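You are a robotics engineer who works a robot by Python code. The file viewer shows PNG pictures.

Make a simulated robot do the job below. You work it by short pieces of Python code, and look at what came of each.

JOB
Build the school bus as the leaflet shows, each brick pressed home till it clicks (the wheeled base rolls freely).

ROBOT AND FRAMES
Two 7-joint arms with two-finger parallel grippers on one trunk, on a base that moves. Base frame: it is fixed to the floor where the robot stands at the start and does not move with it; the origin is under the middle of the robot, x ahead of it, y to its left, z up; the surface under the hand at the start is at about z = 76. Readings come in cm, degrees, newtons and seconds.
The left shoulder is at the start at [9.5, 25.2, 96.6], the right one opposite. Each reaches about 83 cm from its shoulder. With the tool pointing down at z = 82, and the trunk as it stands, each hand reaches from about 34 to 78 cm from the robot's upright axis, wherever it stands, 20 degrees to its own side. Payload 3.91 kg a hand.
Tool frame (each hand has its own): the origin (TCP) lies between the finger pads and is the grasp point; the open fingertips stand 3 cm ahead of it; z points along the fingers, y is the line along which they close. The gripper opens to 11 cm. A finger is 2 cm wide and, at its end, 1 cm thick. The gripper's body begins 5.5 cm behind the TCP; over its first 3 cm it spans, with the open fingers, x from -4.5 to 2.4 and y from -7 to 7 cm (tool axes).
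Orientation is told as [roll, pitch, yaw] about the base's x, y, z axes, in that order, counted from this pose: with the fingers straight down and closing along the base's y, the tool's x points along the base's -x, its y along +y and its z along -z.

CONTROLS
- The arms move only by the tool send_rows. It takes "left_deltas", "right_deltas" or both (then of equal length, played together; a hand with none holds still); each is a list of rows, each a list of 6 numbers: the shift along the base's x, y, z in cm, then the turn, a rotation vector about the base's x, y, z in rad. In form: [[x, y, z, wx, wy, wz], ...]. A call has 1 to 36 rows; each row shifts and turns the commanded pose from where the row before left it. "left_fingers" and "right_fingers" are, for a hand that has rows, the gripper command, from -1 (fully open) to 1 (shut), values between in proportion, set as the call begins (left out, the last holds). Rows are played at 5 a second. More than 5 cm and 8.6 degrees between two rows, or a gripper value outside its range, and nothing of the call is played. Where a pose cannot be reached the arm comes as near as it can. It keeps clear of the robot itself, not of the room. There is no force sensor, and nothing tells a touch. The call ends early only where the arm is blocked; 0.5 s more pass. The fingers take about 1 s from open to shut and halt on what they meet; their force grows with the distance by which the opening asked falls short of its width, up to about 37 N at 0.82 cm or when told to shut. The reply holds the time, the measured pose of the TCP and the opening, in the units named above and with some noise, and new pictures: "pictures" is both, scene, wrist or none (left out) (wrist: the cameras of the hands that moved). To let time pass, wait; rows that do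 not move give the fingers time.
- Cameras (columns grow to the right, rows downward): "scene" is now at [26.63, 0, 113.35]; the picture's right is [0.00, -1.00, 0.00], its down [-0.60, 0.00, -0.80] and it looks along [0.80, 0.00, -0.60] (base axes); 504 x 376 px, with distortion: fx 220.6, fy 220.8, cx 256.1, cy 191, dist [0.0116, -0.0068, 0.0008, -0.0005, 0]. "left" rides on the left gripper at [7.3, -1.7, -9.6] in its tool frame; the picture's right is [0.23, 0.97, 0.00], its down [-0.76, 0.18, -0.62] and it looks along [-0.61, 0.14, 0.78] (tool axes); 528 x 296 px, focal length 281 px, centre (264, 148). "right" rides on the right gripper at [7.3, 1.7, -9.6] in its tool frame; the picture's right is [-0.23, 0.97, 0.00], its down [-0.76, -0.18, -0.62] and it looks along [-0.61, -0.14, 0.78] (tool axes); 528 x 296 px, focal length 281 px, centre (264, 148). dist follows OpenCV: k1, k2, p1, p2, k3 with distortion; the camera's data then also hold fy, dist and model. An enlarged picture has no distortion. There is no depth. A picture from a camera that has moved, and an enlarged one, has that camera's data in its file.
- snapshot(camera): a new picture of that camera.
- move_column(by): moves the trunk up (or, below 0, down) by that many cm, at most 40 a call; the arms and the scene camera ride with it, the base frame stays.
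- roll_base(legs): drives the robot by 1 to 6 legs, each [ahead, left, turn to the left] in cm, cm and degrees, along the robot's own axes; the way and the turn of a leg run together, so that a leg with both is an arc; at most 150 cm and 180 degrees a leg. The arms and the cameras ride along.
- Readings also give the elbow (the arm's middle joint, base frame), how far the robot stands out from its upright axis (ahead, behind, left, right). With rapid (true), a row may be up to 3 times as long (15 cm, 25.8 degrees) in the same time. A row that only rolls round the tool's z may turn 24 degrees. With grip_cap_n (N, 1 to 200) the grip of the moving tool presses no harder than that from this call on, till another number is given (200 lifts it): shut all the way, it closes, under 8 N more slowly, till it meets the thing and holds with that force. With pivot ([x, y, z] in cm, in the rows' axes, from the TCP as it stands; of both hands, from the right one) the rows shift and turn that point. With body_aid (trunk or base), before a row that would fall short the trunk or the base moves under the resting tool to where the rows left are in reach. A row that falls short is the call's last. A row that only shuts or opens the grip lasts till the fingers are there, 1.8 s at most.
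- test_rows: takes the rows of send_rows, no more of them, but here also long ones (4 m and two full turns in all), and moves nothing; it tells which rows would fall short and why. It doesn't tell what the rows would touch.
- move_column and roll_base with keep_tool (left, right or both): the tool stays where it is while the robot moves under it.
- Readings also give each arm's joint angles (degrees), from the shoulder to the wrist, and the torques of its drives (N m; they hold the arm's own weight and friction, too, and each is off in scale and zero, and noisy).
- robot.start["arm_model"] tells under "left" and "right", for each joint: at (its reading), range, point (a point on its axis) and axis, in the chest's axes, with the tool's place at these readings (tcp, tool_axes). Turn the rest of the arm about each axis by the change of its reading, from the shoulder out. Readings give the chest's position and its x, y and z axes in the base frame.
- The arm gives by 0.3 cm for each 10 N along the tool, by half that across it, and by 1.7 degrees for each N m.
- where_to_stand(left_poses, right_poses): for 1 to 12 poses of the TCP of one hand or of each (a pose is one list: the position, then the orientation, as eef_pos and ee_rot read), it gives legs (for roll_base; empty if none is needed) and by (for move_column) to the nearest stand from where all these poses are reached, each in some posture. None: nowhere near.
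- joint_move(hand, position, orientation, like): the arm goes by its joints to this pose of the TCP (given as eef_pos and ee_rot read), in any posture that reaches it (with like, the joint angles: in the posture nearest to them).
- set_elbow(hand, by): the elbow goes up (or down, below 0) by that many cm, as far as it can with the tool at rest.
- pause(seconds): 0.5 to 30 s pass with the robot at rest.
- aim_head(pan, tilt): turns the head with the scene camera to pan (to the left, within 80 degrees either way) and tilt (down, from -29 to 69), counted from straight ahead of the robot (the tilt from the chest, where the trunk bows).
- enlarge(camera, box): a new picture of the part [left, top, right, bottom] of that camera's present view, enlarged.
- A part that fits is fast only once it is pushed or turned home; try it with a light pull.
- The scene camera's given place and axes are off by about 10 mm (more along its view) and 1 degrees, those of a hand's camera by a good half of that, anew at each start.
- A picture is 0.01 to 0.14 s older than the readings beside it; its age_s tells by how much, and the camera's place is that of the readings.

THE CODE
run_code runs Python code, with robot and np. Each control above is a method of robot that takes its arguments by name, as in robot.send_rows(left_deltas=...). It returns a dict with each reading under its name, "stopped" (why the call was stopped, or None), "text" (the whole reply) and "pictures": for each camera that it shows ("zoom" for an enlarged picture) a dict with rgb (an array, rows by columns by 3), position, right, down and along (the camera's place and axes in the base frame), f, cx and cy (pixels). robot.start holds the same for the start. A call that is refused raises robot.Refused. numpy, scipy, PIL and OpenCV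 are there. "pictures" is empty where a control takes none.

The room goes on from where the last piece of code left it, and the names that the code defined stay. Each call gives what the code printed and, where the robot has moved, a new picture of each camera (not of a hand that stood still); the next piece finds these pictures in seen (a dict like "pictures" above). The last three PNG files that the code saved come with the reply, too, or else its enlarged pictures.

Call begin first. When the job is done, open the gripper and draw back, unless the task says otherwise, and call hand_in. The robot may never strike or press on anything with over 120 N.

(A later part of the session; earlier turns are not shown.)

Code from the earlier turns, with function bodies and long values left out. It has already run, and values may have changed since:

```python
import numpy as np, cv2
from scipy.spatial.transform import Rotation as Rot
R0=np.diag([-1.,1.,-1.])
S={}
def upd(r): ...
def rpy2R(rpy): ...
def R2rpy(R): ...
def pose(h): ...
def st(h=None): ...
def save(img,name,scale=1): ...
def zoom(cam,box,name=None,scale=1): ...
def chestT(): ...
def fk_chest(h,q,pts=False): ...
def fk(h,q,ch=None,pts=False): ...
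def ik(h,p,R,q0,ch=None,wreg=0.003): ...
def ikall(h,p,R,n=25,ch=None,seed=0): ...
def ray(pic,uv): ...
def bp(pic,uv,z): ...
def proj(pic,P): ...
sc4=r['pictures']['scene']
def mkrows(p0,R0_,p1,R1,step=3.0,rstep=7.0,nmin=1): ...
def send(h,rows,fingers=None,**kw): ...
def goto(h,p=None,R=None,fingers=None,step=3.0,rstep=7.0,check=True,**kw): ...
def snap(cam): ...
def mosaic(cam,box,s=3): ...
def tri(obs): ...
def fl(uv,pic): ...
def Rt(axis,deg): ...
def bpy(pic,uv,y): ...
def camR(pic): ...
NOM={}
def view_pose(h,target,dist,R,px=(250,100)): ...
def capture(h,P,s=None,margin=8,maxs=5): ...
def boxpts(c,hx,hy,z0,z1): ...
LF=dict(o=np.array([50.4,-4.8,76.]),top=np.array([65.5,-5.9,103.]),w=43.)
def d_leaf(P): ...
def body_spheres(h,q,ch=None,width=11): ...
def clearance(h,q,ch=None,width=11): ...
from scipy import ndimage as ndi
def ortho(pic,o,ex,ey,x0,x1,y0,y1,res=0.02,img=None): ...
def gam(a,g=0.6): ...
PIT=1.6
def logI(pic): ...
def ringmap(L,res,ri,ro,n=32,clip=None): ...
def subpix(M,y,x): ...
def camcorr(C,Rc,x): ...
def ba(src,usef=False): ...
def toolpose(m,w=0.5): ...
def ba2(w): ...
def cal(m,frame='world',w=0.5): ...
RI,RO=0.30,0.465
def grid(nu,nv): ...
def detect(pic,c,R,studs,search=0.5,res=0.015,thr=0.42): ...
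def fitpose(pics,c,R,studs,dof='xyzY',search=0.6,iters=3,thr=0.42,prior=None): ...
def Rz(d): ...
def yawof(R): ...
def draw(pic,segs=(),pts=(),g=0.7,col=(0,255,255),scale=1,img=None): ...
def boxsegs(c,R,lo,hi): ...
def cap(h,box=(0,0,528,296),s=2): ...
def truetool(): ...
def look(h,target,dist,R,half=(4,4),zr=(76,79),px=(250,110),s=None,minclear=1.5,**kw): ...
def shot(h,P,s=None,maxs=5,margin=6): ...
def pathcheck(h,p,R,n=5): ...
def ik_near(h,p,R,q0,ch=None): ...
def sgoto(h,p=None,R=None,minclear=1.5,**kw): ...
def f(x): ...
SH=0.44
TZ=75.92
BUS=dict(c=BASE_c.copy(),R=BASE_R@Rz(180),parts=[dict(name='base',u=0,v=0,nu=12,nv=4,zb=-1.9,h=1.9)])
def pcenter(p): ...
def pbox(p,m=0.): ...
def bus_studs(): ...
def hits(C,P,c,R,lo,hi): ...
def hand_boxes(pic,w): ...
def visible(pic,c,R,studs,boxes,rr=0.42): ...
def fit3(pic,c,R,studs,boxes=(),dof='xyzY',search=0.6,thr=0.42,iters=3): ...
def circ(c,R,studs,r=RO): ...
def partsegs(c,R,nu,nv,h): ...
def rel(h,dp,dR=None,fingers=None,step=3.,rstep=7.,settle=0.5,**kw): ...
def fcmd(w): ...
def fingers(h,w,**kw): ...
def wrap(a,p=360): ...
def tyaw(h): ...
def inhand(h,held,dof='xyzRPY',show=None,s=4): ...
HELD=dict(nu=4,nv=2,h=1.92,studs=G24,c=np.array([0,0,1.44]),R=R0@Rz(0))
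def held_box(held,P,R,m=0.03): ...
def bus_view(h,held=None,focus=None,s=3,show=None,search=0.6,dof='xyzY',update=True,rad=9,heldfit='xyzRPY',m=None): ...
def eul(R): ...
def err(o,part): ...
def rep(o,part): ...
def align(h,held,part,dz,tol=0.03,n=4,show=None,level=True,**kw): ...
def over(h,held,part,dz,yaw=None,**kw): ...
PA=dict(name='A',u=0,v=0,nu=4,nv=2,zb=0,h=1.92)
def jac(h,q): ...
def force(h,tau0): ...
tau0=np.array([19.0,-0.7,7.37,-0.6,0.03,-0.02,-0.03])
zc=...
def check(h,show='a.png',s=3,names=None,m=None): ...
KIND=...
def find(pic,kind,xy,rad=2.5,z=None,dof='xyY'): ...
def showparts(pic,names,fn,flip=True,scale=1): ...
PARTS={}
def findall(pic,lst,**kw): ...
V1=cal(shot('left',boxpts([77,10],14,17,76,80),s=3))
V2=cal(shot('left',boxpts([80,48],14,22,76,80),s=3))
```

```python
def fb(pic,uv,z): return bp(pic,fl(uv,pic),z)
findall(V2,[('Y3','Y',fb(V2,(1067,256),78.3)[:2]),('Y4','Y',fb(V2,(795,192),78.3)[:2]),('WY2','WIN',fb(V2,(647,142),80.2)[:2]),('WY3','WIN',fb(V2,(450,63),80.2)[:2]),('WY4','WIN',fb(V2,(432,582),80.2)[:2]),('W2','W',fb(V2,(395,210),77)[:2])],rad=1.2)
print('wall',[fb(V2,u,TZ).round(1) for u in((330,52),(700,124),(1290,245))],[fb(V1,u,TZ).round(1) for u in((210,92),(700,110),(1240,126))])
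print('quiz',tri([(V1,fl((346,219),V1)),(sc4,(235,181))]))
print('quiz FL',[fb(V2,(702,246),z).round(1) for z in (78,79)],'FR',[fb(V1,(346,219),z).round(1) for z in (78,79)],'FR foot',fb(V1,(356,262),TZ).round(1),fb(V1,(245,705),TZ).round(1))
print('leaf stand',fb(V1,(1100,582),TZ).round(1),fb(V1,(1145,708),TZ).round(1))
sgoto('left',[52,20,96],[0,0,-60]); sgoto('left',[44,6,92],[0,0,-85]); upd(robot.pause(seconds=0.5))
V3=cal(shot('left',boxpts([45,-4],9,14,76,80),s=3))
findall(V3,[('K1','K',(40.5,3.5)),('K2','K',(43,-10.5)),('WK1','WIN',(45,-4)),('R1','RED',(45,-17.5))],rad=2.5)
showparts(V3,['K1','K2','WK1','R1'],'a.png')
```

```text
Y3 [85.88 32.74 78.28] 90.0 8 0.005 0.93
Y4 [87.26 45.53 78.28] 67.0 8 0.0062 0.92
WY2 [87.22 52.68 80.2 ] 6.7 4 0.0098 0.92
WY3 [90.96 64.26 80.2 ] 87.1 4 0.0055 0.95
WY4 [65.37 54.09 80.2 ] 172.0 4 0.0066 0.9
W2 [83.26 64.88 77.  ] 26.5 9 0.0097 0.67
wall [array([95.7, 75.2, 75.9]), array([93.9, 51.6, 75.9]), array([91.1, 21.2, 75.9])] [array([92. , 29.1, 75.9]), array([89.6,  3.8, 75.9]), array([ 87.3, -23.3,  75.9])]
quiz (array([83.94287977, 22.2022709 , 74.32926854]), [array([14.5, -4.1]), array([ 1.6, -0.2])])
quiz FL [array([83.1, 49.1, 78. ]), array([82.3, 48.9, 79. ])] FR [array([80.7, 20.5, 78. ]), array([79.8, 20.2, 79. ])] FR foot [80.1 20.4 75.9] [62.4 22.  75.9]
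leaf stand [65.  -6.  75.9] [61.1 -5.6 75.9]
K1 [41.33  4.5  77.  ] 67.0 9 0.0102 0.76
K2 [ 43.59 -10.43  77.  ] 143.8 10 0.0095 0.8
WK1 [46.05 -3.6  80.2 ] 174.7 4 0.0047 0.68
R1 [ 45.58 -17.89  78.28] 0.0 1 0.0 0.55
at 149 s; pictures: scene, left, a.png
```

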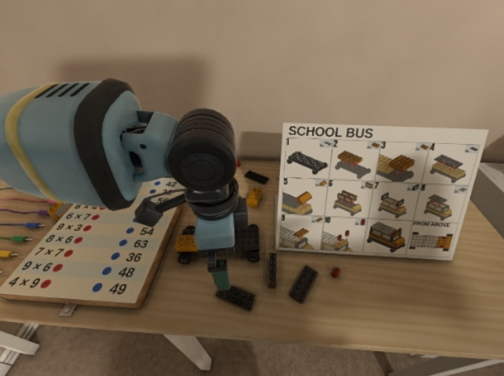

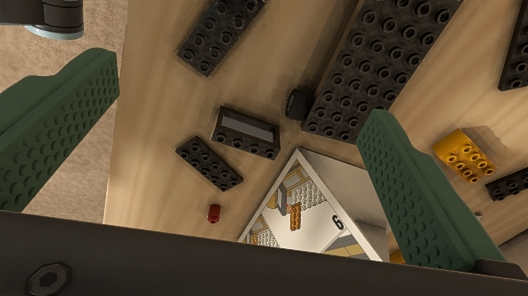

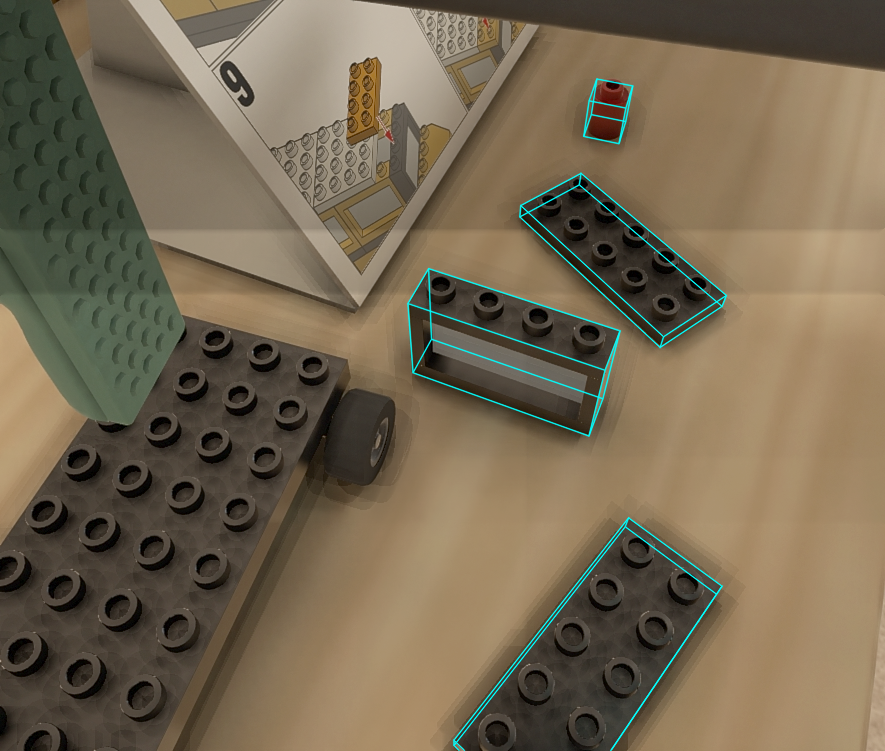

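```python
TA=np.radians(-4.85); Tx=np.array([np.cos(TA),np.sin(TA),0]); Ty=np.array([-np.sin(TA),np.cos(TA),0])
def showspheres(h,fn,pic=None):
    pic=pic or snap('scene'); a=cv2.resize(gam(pic['rgb'],0.7),None,fx=2.5,fy=2.5,interpolation=cv2.INTER_CUBIC)
    for c,r,n in body_spheres(h,S[h+'_joint angles'],width=S[h+'_grip_width']):
        z=(c-pic['position'])@pic['along']
        if z>8 and n!='upper': cv2.circle(a,tuple(int(v) for v in proj(pic,c)[0]*2.5),int(r/z*pic['f']*2.5),(255,255,0),1,cv2.LINE_AA)
    save(a,fn)
sgoto('left',[58,14,98],[0,0,0]); r=upd(robot.aim_head(pan=20,tilt=15)); showspheres('left','a.png',r['pictures']['scene'])
sgoto('left',[58,14,98],[0,0,-90]); showspheres('left','b.png'); st('left')
```

```text
left [57.94, 13.97, 98.04] [0.2, 0.1, -90.0] w 10.98 q [131.8, 26.3, -95.1, 81.2, 100.1, -91.7, -35.2] elb [37.6, 37.45, 115.42]
t 156.6 stopped None
at 157 s; pictures: scene, left, a.png, b.png
```

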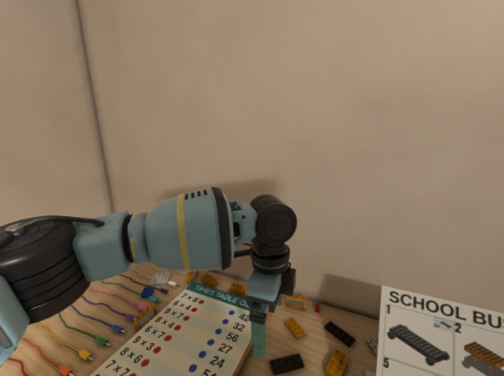

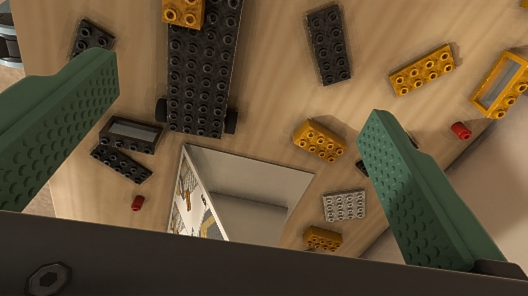

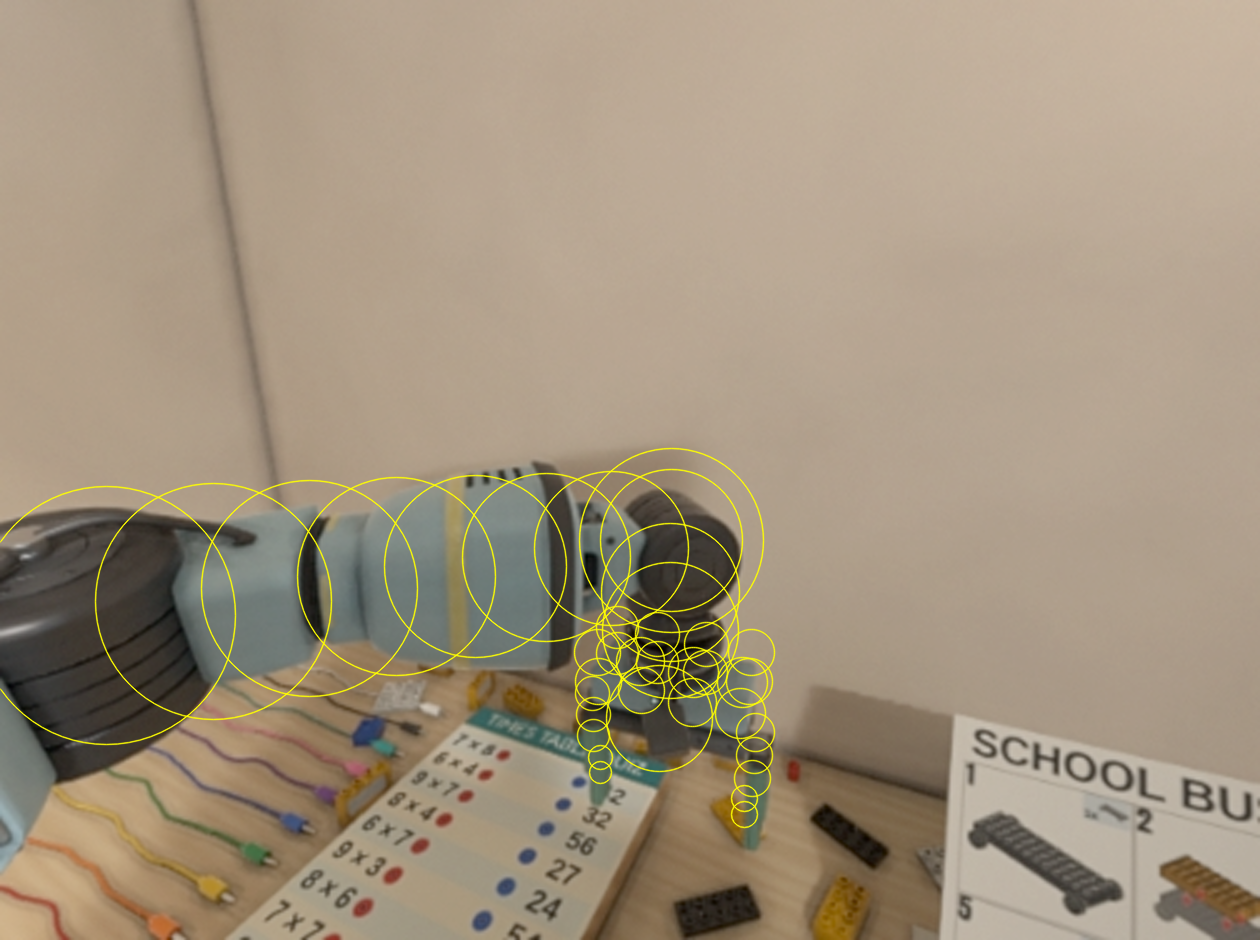

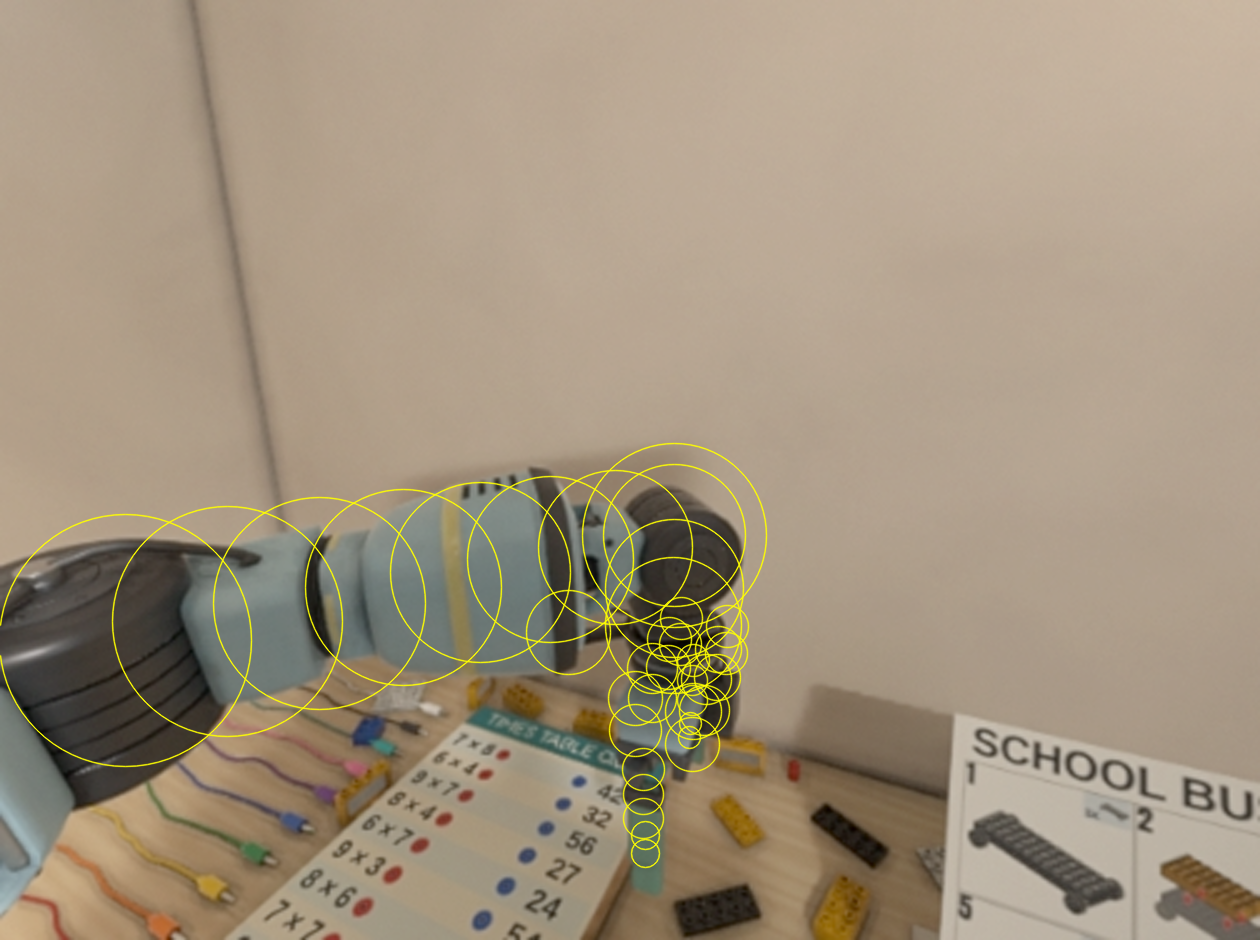

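```python
def body_spheres(h,q,ch=None,width=11):
    p,R,P=fk(h,q,ch,True); sp=[]
    for t,r in((0,7.5),(.15,6.5),(.3,5.5),(.45,6.3),(.57,6.8),(.68,7.0),(.78,6.6),(.9,4.5)): sp.append((P[3]*(1-t)+P[5]*t,r,'fore'))
    for t in np.linspace(0.3,1,5): sp.append((P[1]*(1-t)+P[3]*t,7.5,'upper'))
    sp.append((P[5],5.5,'wrist'))
    for z in(-14.5,-11.5): sp.append((p+R@[0,0,z],4.4,'flange'))
    for y in(-5.5,-2,2,5.5):
        for x in(-3,0.9):
            for z in(-7,-9.5): sp.append((p+R@[x,y,z],1.8,'body'))
    sp.append((p+R@(NOM[h][0]+[0.5,0,-1.2]),3.2,'cam'))
    for sgn in(-1,1):
        for z in(2.5,1,-1,-3,-5): sp.append((p+R@[0,sgn*(width/2+(0.5 if z>0 else 1)),z],1.0 if z>0 else 1.4,'finger'))
    return sp
upd(robot.aim_head(pan=10,tilt=50))
goto('right',[20,-46,102],rpy2R([0,0,100])@Rt([0,1,0],-8)); upd(robot.pause(seconds=0.5)); st('right')
Rb3=cap('right'); save(Rb3['rgb'][::-1,::-1],'a.png')
```

```text
right [19.9, -46.01, 102.07] [-0.1, -7.9, 99.8] w 10.97 q [85.7, 135.8, -50.3, 137.1, -55.6, 82.1, 86.8] elb [-10.27, -50.02, 124.07]
t 161.2 stopped None
at 161 s; pictures: scene, right, a.png
```

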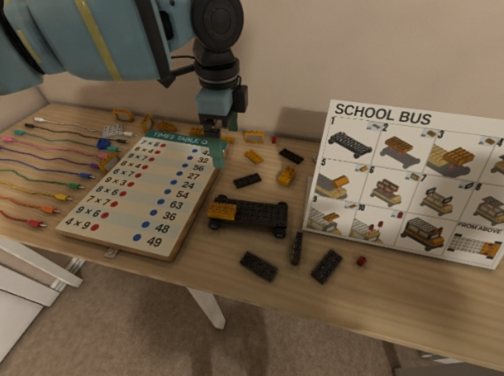

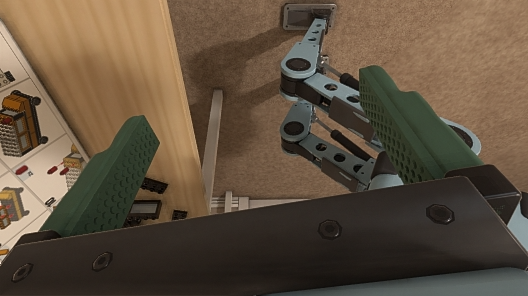

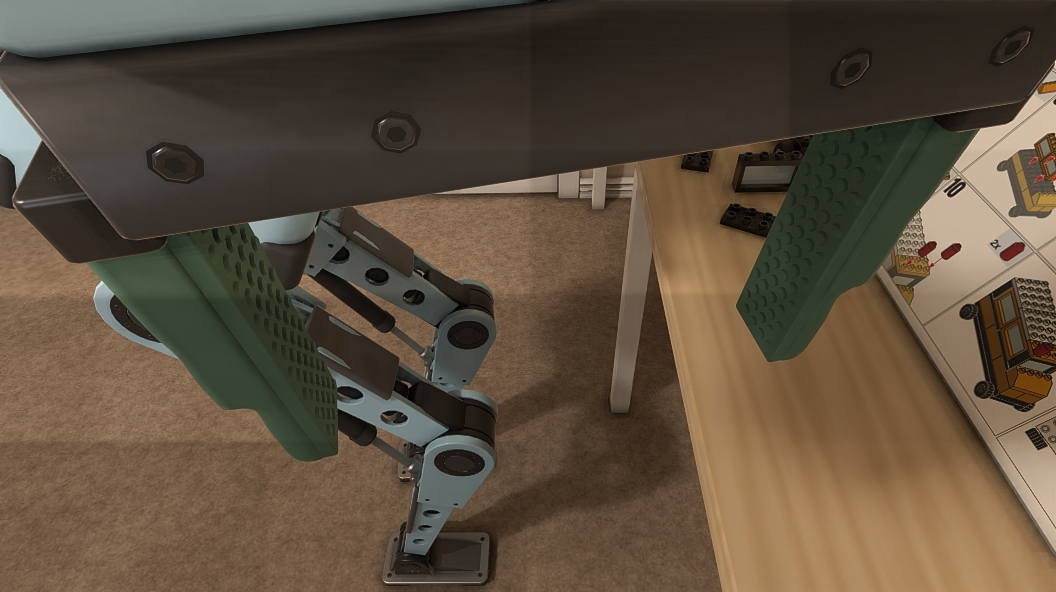

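```python
print('foot R',[fb(Rb3,u,1.5).round(1) for u in((490,534),(490,585),(383,585))],'foot L heel',fb(Rb3,(399,480),1.5).round(1))
print('table leg foot',[fb(Rb3,u,0).round(1) for u in((611,413),(629,413))])
for n,u,y in(('knee R',(496,462),-15),('knee R in',(498,405),-5),('knee L',(496,330),5),('knee L out',(494,295),15),('thigh',(412,247),10),('thigh top',(355,210),10)): print(n,bpy(Rb3,fl(u,Rb3),y).round(1))
goto('right',[20,-46,106],[0,0,140]); sgoto('left',[46,22,100],[0,0,-90])
```

```text
foot R [array([11.7, -6.7,  1.5]), array([ 11.6, -16.1,   1.5]), array([ -8.1, -14.8,   1.5])] foot L heel [-7.5  6.1  1.5]
table leg foot [array([39.9, 20.4,  0. ]), array([44.1, 20.1,  0. ])]
knee R [ 15.6 -15.   42.5]
knee R in [15.9 -5.  41.4]
knee L [16.2  5.  47. ]
knee L out [15.8 15.  45. ]
thigh [ 5.  10.  60.2]
thigh top [-1.5 10.  67.1]
at 164 s; pictures: scene, right, left
```

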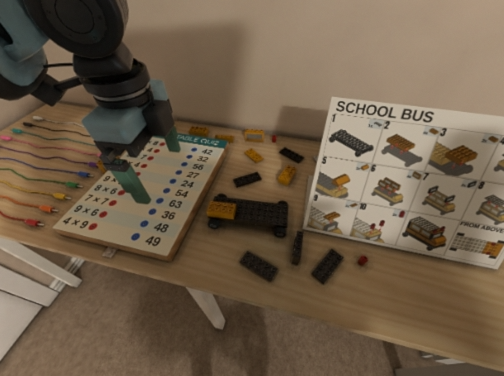

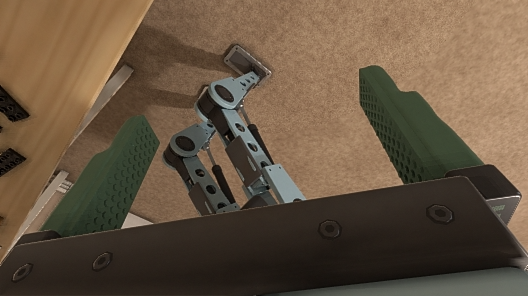

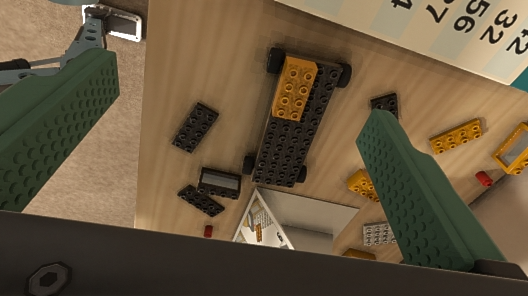

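```python
r=upd(robot.roll_base(legs=[[18,-2,0]])); print(r['text'])
sgoto('left',[54,15,92],[0,0,-80]); upd(robot.pause(seconds=0.5)); st('left'); check('left')
```

```text
time_s: 166.1
left_eef_pos: [64.68, 20.16, 100.09]
left_ee_rot: [0.3, 0.1, -89.6]
left_grip_width: 10.98
left_joint angles: [137.8, 48.9, -94.0, 113.4, 103.9, -93.9, -25.2]
left_joint torques: [15.62, -1.59, 7.27, -1.74, 0.1, -0.12, 0.01]
left_elbow: [48.73, 46.42, 115.95]
right_eef_pos: [38.57, -47.85, 106.04]
right_ee_rot: [-0.1, -0.1, 140.1]
right_grip_width: 10.97
right_joint angles: [92.2, 132.2, -40.1, 137.0, -56.8, 94.3, 54.2]
right_joint torques: [-1.64, 3.36, 5.44, -4.12, -0.15, 0.07, -0.02]
right_elbow: [8.66, -52.91, 121.11]
trunk travel left (down, up): [-35.6, 15.8]
robot x, y, heading: [18.49, -2.19, 0.1]
stands out: [53.2, 30.4, 54.9, 58.6]
chest position: [23.93, -1.98, 110.23]
chest axes: [[0.8629, 0.0013, -0.5053], [-0.0015, 1.0, 0.0001], [0.5053, 0.0007, 0.8629]]
head pan, tilt: [9.9, 50.1]
left [53.82, 14.71, 91.91] [0.0, -0.1, -80.2] w 10.98 q [133.0, 46.3, -98.8, 136.3, 96.1, -83.9, 8.8] elb [50.36, 45.35, 113.94]
t 168.1 stopped None
bus [53.44  8.74 79.66] [ -0.16   0.29 -89.98] 43 / 43 0.0074
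   base [-0.001 -0.     0.001] 0.0 37 0.0079
   A [-0.004  0.001  0.015] -0.02 6 0.0032
at 168 s; pictures: scene, right, left, a.png
```

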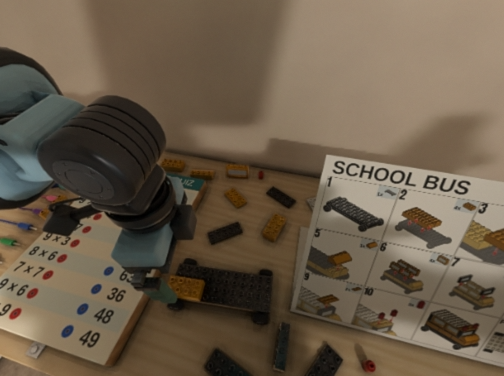

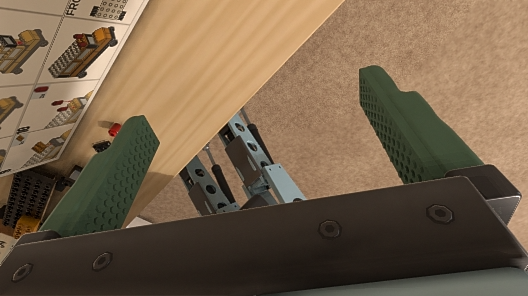

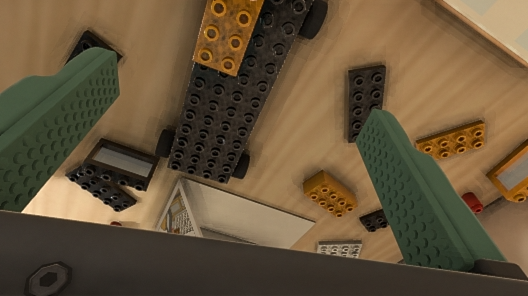

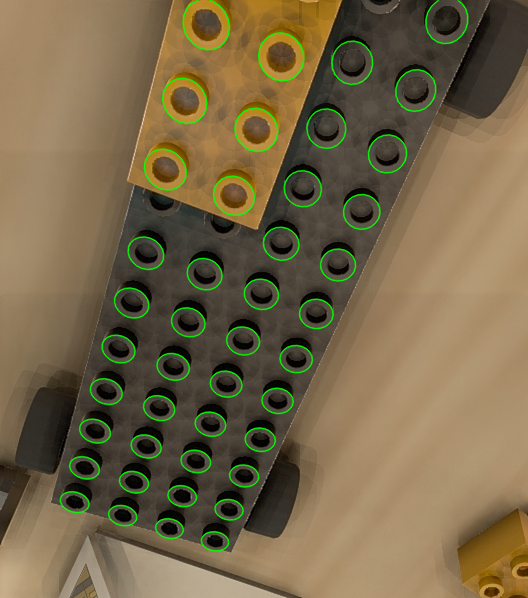

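```python
tc=np.array([65.5,-5.9,103.])
sgoto('left',[58,20,104],[0,0,-85])
LV=[]
for R in (rpy2R([0,0,-90])@Rt([0,1,0],-20),rpy2R([0,0,-130])@Rt([0,1,0],-15)):
    LV.append(cal(look('left',tc,28,R,half=(9,9),zr=(90,105),s=2,px=(250,130)))); st('left')
for m,n in zip(LV,'ab'):
    save(draw(m,[[LF['o'],LF['top'],LF['top']-Ty*43]]),n+'.png')
```

```text
left [64.0, 8.43, 113.81] [0.4, -20.1, -90.3] w 10.98 q [141.3, 37.3, -79.8, 102.3, 119.2, -89.2, -19.0] elb [51.59, 40.97, 120.95]
t 171.8 stopped None
left [73.01, 5.09, 114.64] [-0.1, -14.9, -129.7] w 10.98 q [139.2, 15.5, -80.4, 63.9, 116.5, -107.5, -72.7] elb [56.1, 29.33, 121.51]
t 173.9 stopped None
at 174 s; pictures: scene, left, a.png, b.png
```

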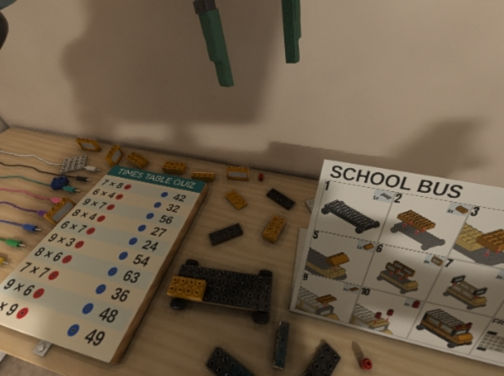

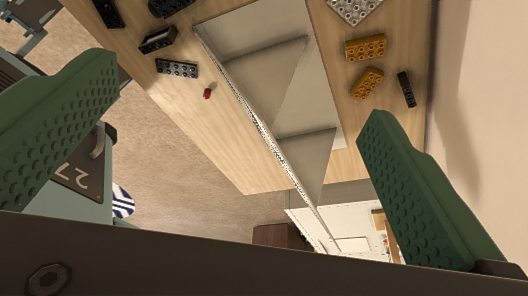

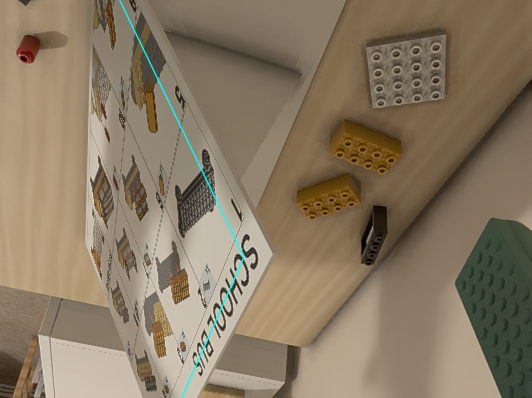

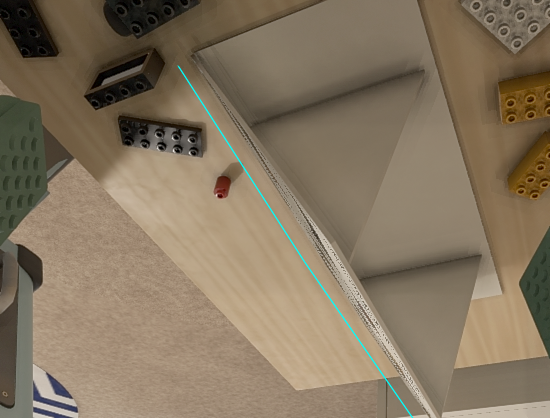

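```python
o1=bp(LV[1],(192,52),TZ); o2=fb(V3,(357,311),TZ); print(o1,o2, 'stand far corner',bp(LV[1],(501,294),TZ+.2),'table corner',bp(LV[1],(296,389),TZ))
o=(o1+o2)/2; d=ray(LV[0],(273,253))[0]; C=LV[0]['position']; top=C+d*((o-C)@Ty)/(d@Ty); print(top)
LF.update(o=o,top=top,w=42.)
findall(LV[0],[('W1','W',(77.2,-11.8)),('Y5','Y',(77,-21)),('Y6','Y',(75.3,-29)),('WK2','WIN',(82,-33))],rad=2.5)
segs=[[LF['o'],LF['top'],LF['top']-Ty*42,LF['o']-Ty*42,LF['o']]]
for n in('W1','Y5','Y6','WK2'):
    q=PARTS[n]; K=KIND[q['kind']]; segs+=partsegs(q['c'],q['R'],K['nu'],K['nv'],K['h'])
save(draw(LV[0],segs,scale=2),'a.png')
print('ribs',bp(LV[1],(424,70),TZ+.3),bp(LV[1],(481,255),TZ+.3))
V4=cal(shot('left',boxpts([78,-25],7,14,76,80),s=3)); findall(V4,[('Y5','Y',(77,-21)),('Y6','Y',(75.3,-29)),('WK2','WIN',(82,-33))],rad=2.5); showparts(V4,['Y5','Y6','WK2'],'b.png')
```

```text
[52.30425777 -4.33550405 75.92      ] [52.15603468 -5.04799324 75.92      ] stand far corner [ 67.44063585 -47.85613287  76.12      ] table corner [ 28.90077083 -60.7972142   75.92      ]
[ 66.95700704  -5.94134088 102.38992987]
W1 [ 78.26 -11.81  77.  ] 25.0 16 0.0086 0.93
Y5 [ 77.57 -20.46  78.28] 168.7 8 0.0053 0.92
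Y6 [ 76.13 -28.38  78.28] 43.0 8 0.0092 0.89
WK2 [ 82.73 -32.33  80.2 ] 95.5 4 0.0188 0.8
ribs [ 69.60478171 -14.31471425  76.22      ] [ 67.27968605 -39.39944046  76.22      ]
Y5 [ 77.68 -20.45  78.28] 168.6 8 0.0071 0.94
Y6 [ 76.25 -28.39  78.28] 43.0 8 0.011 0.95
WK2 [ 82.88 -32.36  80.2 ] 95.9 4 0.0172 0.77
at 174 s; pictures: a.png, b.png
```

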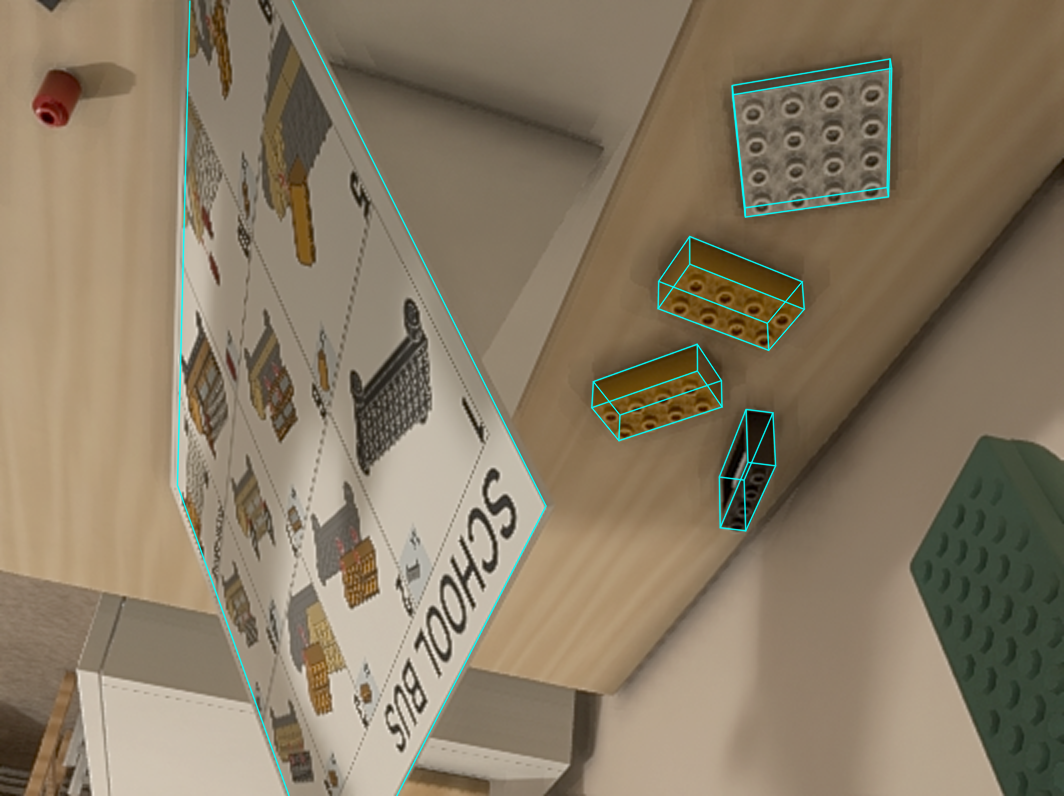

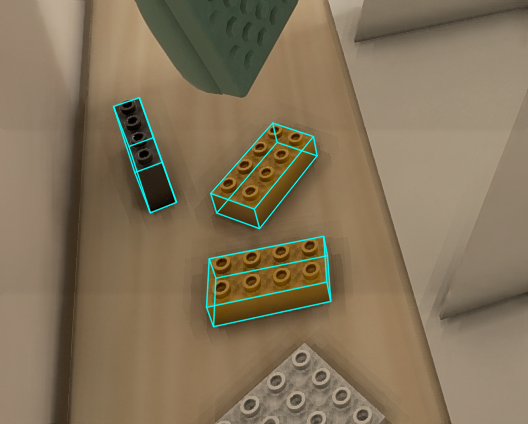

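```python
def grasp_pose(q,axis,yaw,tip,tilt=0,off=(0,0),lean=0):
    K=KIND[q['kind']]; a=yawof(q['R'])+(90 if axis=='u' else 0); a=yaw+wrap(a-yaw,180)
    R=Rz(a)@R0@Rt([1,0,0],lean)@Rt([0,1,0],tilt); zb=q['c'][2]-SH-K['h']
    g=q['c']+q['R']@np.r_[off,0]; p=g-R[:,2]*2.5
    low=min((p+R@[x,0,3])[2] for x in(-1,1)); p[2]+=zb+tip-low
    return p,R
def gwidth(q,axis): K=KIND[q['kind']]; return (K['nu'] if axis=='u' else K['nv'])*PIT-0.04
def hover(h,name,axis,yaw,tip,tilt=0,off=(0,0),up=5.0,margin=1.6,show='a.png',minclear=1.5,back=1.0,s=4,lean=0,move=True):
    q=PARTS[name]; K=KIND[q['kind']]; p,R=grasp_pose(q,axis,yaw,tip,tilt,off,lean)
    hx=R[:,0]*[1,1,0]
    if move: sgoto(h,p+[0,0,up]+hx*back,R,fingers=fcmd(gwidth(q,axis)+margin),minclear=minclear); upd(robot.pause(seconds=0.5))
    m=cal(shot(h,q['c']+boxpts([0,0],K['nu']*.8,K['nv']*.8,-SH-K['h'],0)@q['R'].T,s=s,margin=12))
    c,Rr,i=fit3(m,q['c'],q['R'],K['studs'],hand_boxes(m,S[h+'_grip_width']),dof='xyzY' if len(K['studs'])>=4 else 'xy',search=0.7,thr=0.35)
    print(name,'at',c.round(2),round(yawof(Rr),2),i['n'],'/',i['nv'],i['rms'],'moved',(c-q['c']).round(2))
    if show: save(draw(m,partsegs(c,Rr,K['nu'],K['nv'],K['h'])+(circ(c,Rr,K['studs'][i['I']]) if i['n'] else [])),show)
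    if i['n']<min(4,len(K['studs'])): raise RuntimeError('part fit poor')
    qq=dict(q,c=c,R=Rr); p,R=grasp_pose(qq,axis,yaw,tip,tilt,off,lean); q['R']=Rr; q['c']=np.r_[c[:2],q['c'][2]]
    print('path',pathcheck(h,p,R)[0])
    return dict(h=h,name=name,q=qq,p=p,R=R,P=m['P'],Rt=m['R'],axis=axis)
def grab(g,lift=6,capn=None,show='b.png',fit='xyzRPY'):
    global HELD
    h=g['h']; K=KIND[g['q']['kind']]; d=g['p']-g['P']; dR=g['R']@g['Rt'].T
    rel(h,[d[0],d[1],d[2]*0.3],dR,settle=0,step=1.5); r=rel(h,[0,0,d[2]*0.7],step=1.0,settle=0)
    if r['bad']: raise RuntimeError('blocked')
    w=fingers(h,0,**({'grip_cap_n':capn} if capn else {})); print('grip',w,'expected',round(gwidth(g['q'],g['axis']),2))
    HELD=dict(K,c=g['R'].T@(g['q']['c']-g['p']),R=g['R'].T@g['q']['R'],name=g['name'],kind=g['q']['kind'])
    if abs(w-gwidth(g['q'],g['axis']))>0.45: raise RuntimeError('grip width off')
    if lift: rel(h,[0,0,lift],step=1.2)
    c0=HELD['c'].copy()
    if fit:
        c,R,i=inhand(h,HELD,dof=fit,show=show); print('  shift',(c-c0).round(2),eul(HELD['R'].T@R).round(2))
        if i['n']>=min(4,len(K['studs'])): HELD['c'],HELD['R']=c,R
p,R=grasp_pose(PARTS['Y2'],'u',-110,0.8); print(p,R2rpy(R))
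q=ik_near('left',p,R,S['left_joint angles']); print(q.round(),clearance('left',q,width=8))
sgoto('left',[72,14,108],[0,0,-110]); sgoto('left',[70,8,90],[0,0,-110]); st('left')
q=ik_near('left',p,R,S['left_joint angles']); print(q.round(),clearance('left',q,width=8))
```

```text
[6.93147052e+01 4.46447395e-02 7.97200000e+01] [   0.            0.         -111.15618253]
[111.  14. -98.  86.  82. -80. -37.] ((np.float64(1.5), 'wrist'), (np.float64(12.7), 'body'))
left [70.04, 7.94, 90.16] [0.0, 0.3, -109.9] w 10.98 q [125.2, 26.7, -97.5, 97.0, 93.7, -84.6, -40.1] elb [56.56, 35.49, 111.98]
t 177.0 stopped None
[ 115.   13. -102.   87.   86.  -76.  -37.] ((np.float64(1.5), 'wrist'), (np.float64(12.7), 'body'))
at 177 s; pictures: scene, left
```

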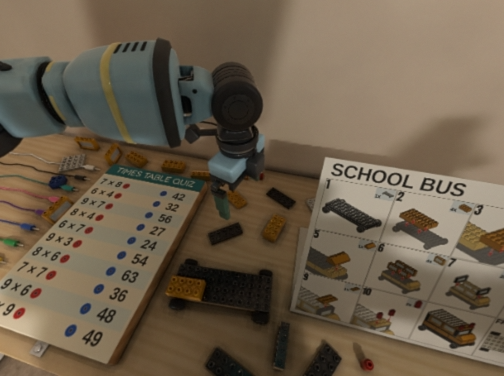

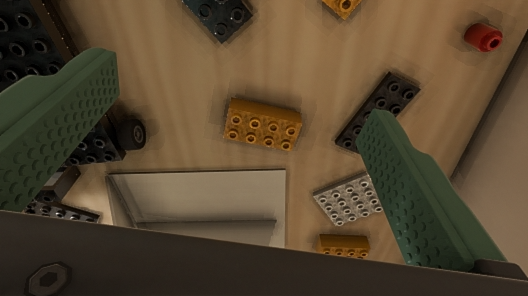

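```python
g=hover('left','Y2','u',-110,0.8,tilt=-10); st('left')
```

```text
Y2 at [69.55  0.14 78.38] 158.72 8 / 8 0.0025 moved [0.23 0.09 0.1 ]
path [(5.3, 'wrist'), (11.9, 'body')]
left [69.73, 1.31, 84.81] [0.1, -10.0, -111.3] w 7.98 q [116.5, 20.3, -96.0, 90.2, 93.5, -75.4, -42.5] elb [57.68, 32.05, 107.52]
t 178.5 stopped None
at 178 s; pictures: scene, left, a.png
```

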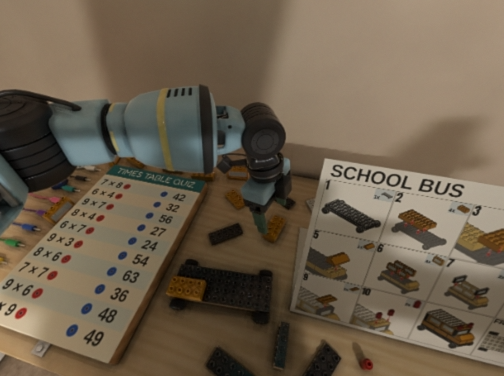

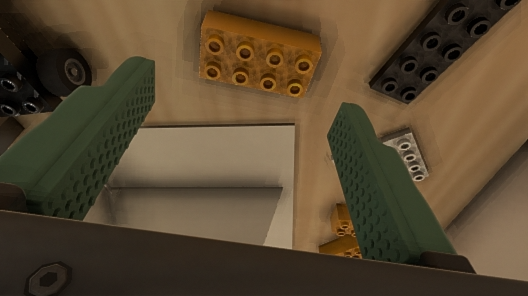

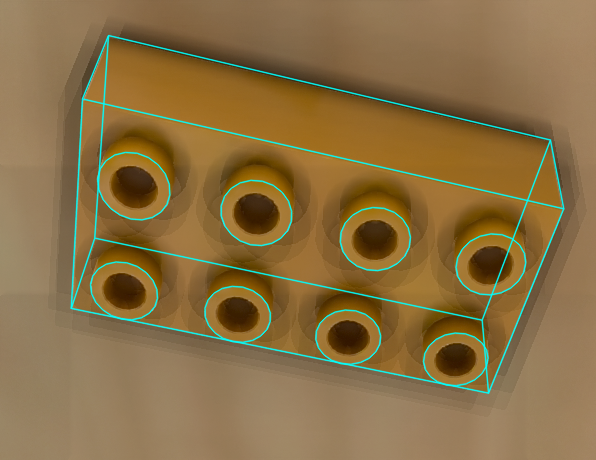

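```python
grab(g,lift=7)
def align(h,held,part,dz,tol=0.03,n=4,show='a.png',level=True,off=(0,0),**kw):
    tgt=np.r_[off,dz]
    for k in range(n):
        o=bus_view(h,held,pcenter(part),show=show,**kw); e,a=rep(o,part); kw['search']=0.35
        if o['i']['n']<3: raise RuntimeError('bus fit poor')
        if np.abs((e-tgt)[:2]).max()<tol and abs(a[2])<0.3 and abs(e[2]-dz)<0.12 and (not level or np.abs(a[:2]).max()<0.7): return o
        if k==n-1: return o
        rv=o['R']@np.radians([-a[0]*(level and abs(a[0])>0.6),-a[1]*(level and abs(a[1])>0.6),-a[2]]); dR=Rot.from_rotvec(rv).as_matrix()
        r_=o['hc']-o['P']; d=tgt-e
        if d[2]<-0.3 and np.abs(d[:2]).max()>0.08:
            rel(h,o['R']@(d*[1,1,0])-(dR@r_-r_),dR,step=1.0,settle=0); rel(h,[0,0,d[2]],step=0.7)
        else: rel(h,o['R']@d-(dR@r_-r_),dR,step=0.7)
PB=dict(name='B',u=0,v=2,nu=4,nv=2,zb=0,h=1.92)
sgoto('left',[64,13,90],None)
over('left',HELD,PB,4.2,yaw=0); upd(robot.pause(seconds=0.5)); st('left')
o=align('left',HELD,PB,2.7,off=(0,0.12),tol=0.06,rad=11)
```

```text
grip 6.25 expected 6.36
inhand [-0.217  0.007  1.654] [-9.100e+00  4.000e-02 -9.004e+01] 8 / 8 0.0028
  shift [-0.06  0.01  0.03] [ 0.9   0.04 -0.04]
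left [54.58, 14.96, 87.38] [0.0, -8.8, 0.1] w 6.24 q [119.4, 47.0, -97.8, 139.8, 74.7, -85.5, 93.9] elb [50.5, 45.61, 109.28]
t 189.4 stopped None
err uvz [ 0.278 -0.067  4.248] rpy [-0.58  0.04 -0.04] | bus [53.48  8.8  79.56] -89.98 9 / 9 0.0096 | held [-0.207  0.007  1.656] 8 w 6.24
err uvz [-0.095  0.177  2.594] rpy [-0.55  0.05 -0.05] | bus [53.6   8.76 79.61] -89.99 11 / 11 0.0122 | held [-0.206  0.007  1.656] 8 w 6.24
err uvz [-0.081  0.08   2.701] rpy [-0.54  0.01 -0.09] | bus [53.58  8.69 79.61] -89.96 11 / 11 0.0109 | held [-0.204  0.007  1.653] 8 w 6.24
err uvz [0.078 0.108 2.694] rpy [-0.53  0.05 -0.07] | bus [53.52  8.82 79.62] -89.98 11 / 11 0.011 | held [-0.206  0.007  1.657] 8 w 6.24
at 194 s; pictures: scene, left, b.png, a.png
```

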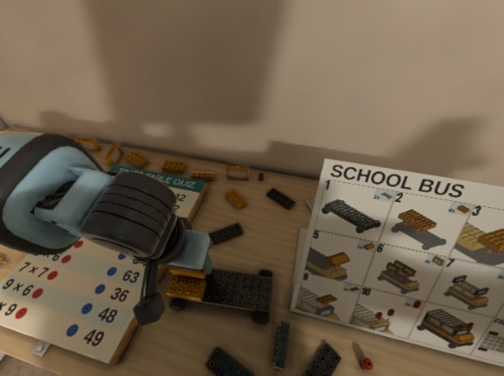

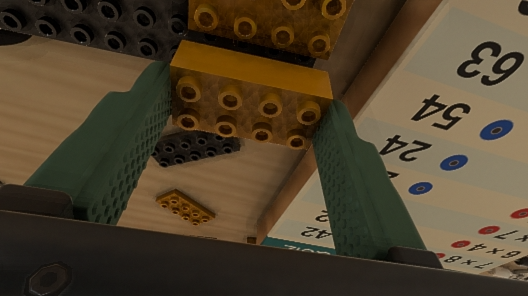

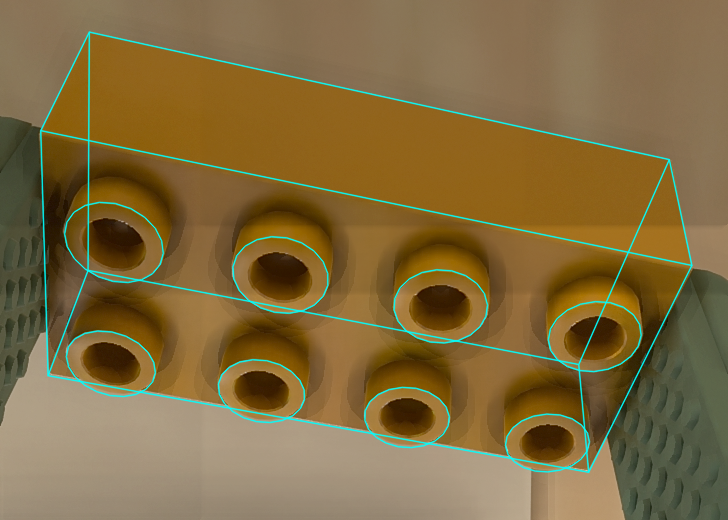

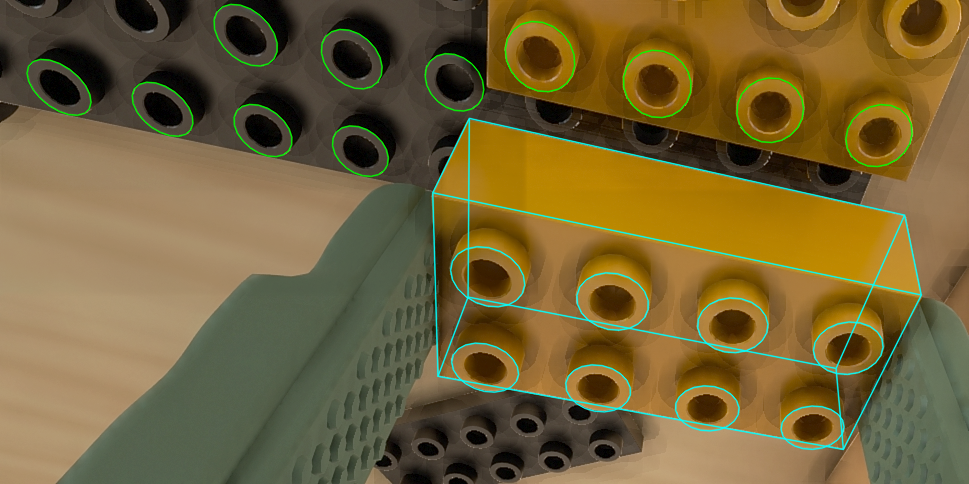

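```python
def tare(h,n=3):
    T=[]
    for k in range(n): upd(robot.pause(seconds=0.5)); T.append(S[h+'_joint torques'])
    return np.mean(T,0)
def press(h,held,part,o,steps=(0.35,0.3,0.4,0.4,0.3,0.3,0.3,0.3),fmax=45,fend=26,show='a.png',**kw):
    tau=tare(h,2); e,a=err(o,part); zc=e[2]
    for dz in steps:
        r=rel(h,[0,0,-dz]); zc-=dz
        o=bus_view(h,held,pcenter(part),show=show,search=0.35,**kw); F=force(h,tau); print('cmd',round(zc,2),'F',F.round(1),end=' '); e,a=rep(o,part)
        if r['bad'] or F[2]>fmax or np.abs(e[:2]).max()>0.2 or np.abs(a).max()>3: print('STOP'); return dict(ok=False,zc=zc,e=e,tau=tau,o=o)
        if e[2]<0.1 and F[2]>fend: return dict(ok=True,zc=zc,e=e,tau=tau,o=o)
    return dict(ok=e[2]<0.1,zc=zc,e=e,tau=tau,o=o)
def release(h,pr,margin=1.2,up=6):
    rel(h,[0,0,max(0,pr['e'][2]-pr['zc']-0.1)],settle=0.5); print('F',force(h,pr['tau']).round(1))
    fingers(h,S[h+'_grip_width']+margin); rel(h,[0,0,up],step=1.2,settle=0)
rel('left',[0,0,-1.5],step=0.5)
o=align('left',HELD,PB,0.7,off=(0,0.02),tol=0.05,rad=11)
pr=press('left',HELD,PB,o,rad=11)
```

```text
err uvz [0.113 0.075 1.2  ] rpy [-0.65 -0.03 -0.1 ] | bus [53.61  8.78 79.63] -89.96 12 / 12 0.0069 | held [-0.203  0.006  1.647] 8 w 6.24
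err uvz [0.073 0.072 0.683] rpy [ 0.11 -0.16  0.28] | bus [53.54  8.75 79.72] -89.91 12 / 12 0.0098 | held [-0.206  0.006  1.649] 8 w 6.24
err uvz [-0.095  0.061  0.68 ] rpy [ 0.15 -0.19 -0.22] | bus [53.57  8.76 79.67] -90.01 13 / 13 0.0094 | held [-0.206  0.006  1.649] 8 w 6.24
err uvz [-0.016 -0.     0.688] rpy [ 0.14 -0.14  0.26] | bus [53.56  8.76 79.62] -89.86 13 / 13 0.0092 | held [-0.204  0.006  1.646] 8 w 6.24
cmd 0.34 F [-1.3  0.6 -1.3] err uvz [-0.02   0.002  0.424] rpy [ 0.1  -0.16  0.24] | bus [53.59  8.71 79.68] -89.89 14 / 14 0.0093 | held [-0.207  0.006  1.65 ] 8 w 6.24
cmd 0.04 F [-0.6  0.4  6. ] err uvz [-0.007  0.017  0.334] rpy [ 0.19 -0.12  0.08] | bus [53.58  8.72 79.73] -89.78 13 / 13 0.0104 | held [-0.207  0.006  1.648] 8 w 6.24
cmd -0.36 F [-1.8  0.4 13.1] err uvz [-0.008  0.019  0.294] rpy [ 0.34 -0.23  0.03] | bus [53.56  8.67 79.72] -89.78 13 / 13 0.0094 | held [-0.208  0.006  1.651] 8 w 6.24
cmd -0.76 F [-2.  -0.7 18.1] err uvz [-0.009  0.013  0.111] rpy [ 0.47 -0.24 -0.01] | bus [53.55  8.67 79.6 ] -89.78 13 / 13 0.011 | held [-0.208  0.006  1.648] 8 w 6.24
cmd -1.06 F [-2.6  1.  23.1] err uvz [-0.004  0.013 -0.007] rpy [ 0.39 -0.08  0.01] | bus [53.58  8.6  79.7 ] -89.87 12 / 12 0.0102 | held [-0.213  0.005  1.645] 8 w 6.24
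cmd -1.36 F [-2.6  0.  33. ] err uvz [-0.002  0.021 -0.013] rpy [ 0.43 -0.05 -0.02] | bus [53.57  8.66 79.65] -89.69 12 / 12 0.0101 | held [-0.221  0.004  1.643] 8 w 6.24
at 206 s; pictures: scene, left, a.png
```

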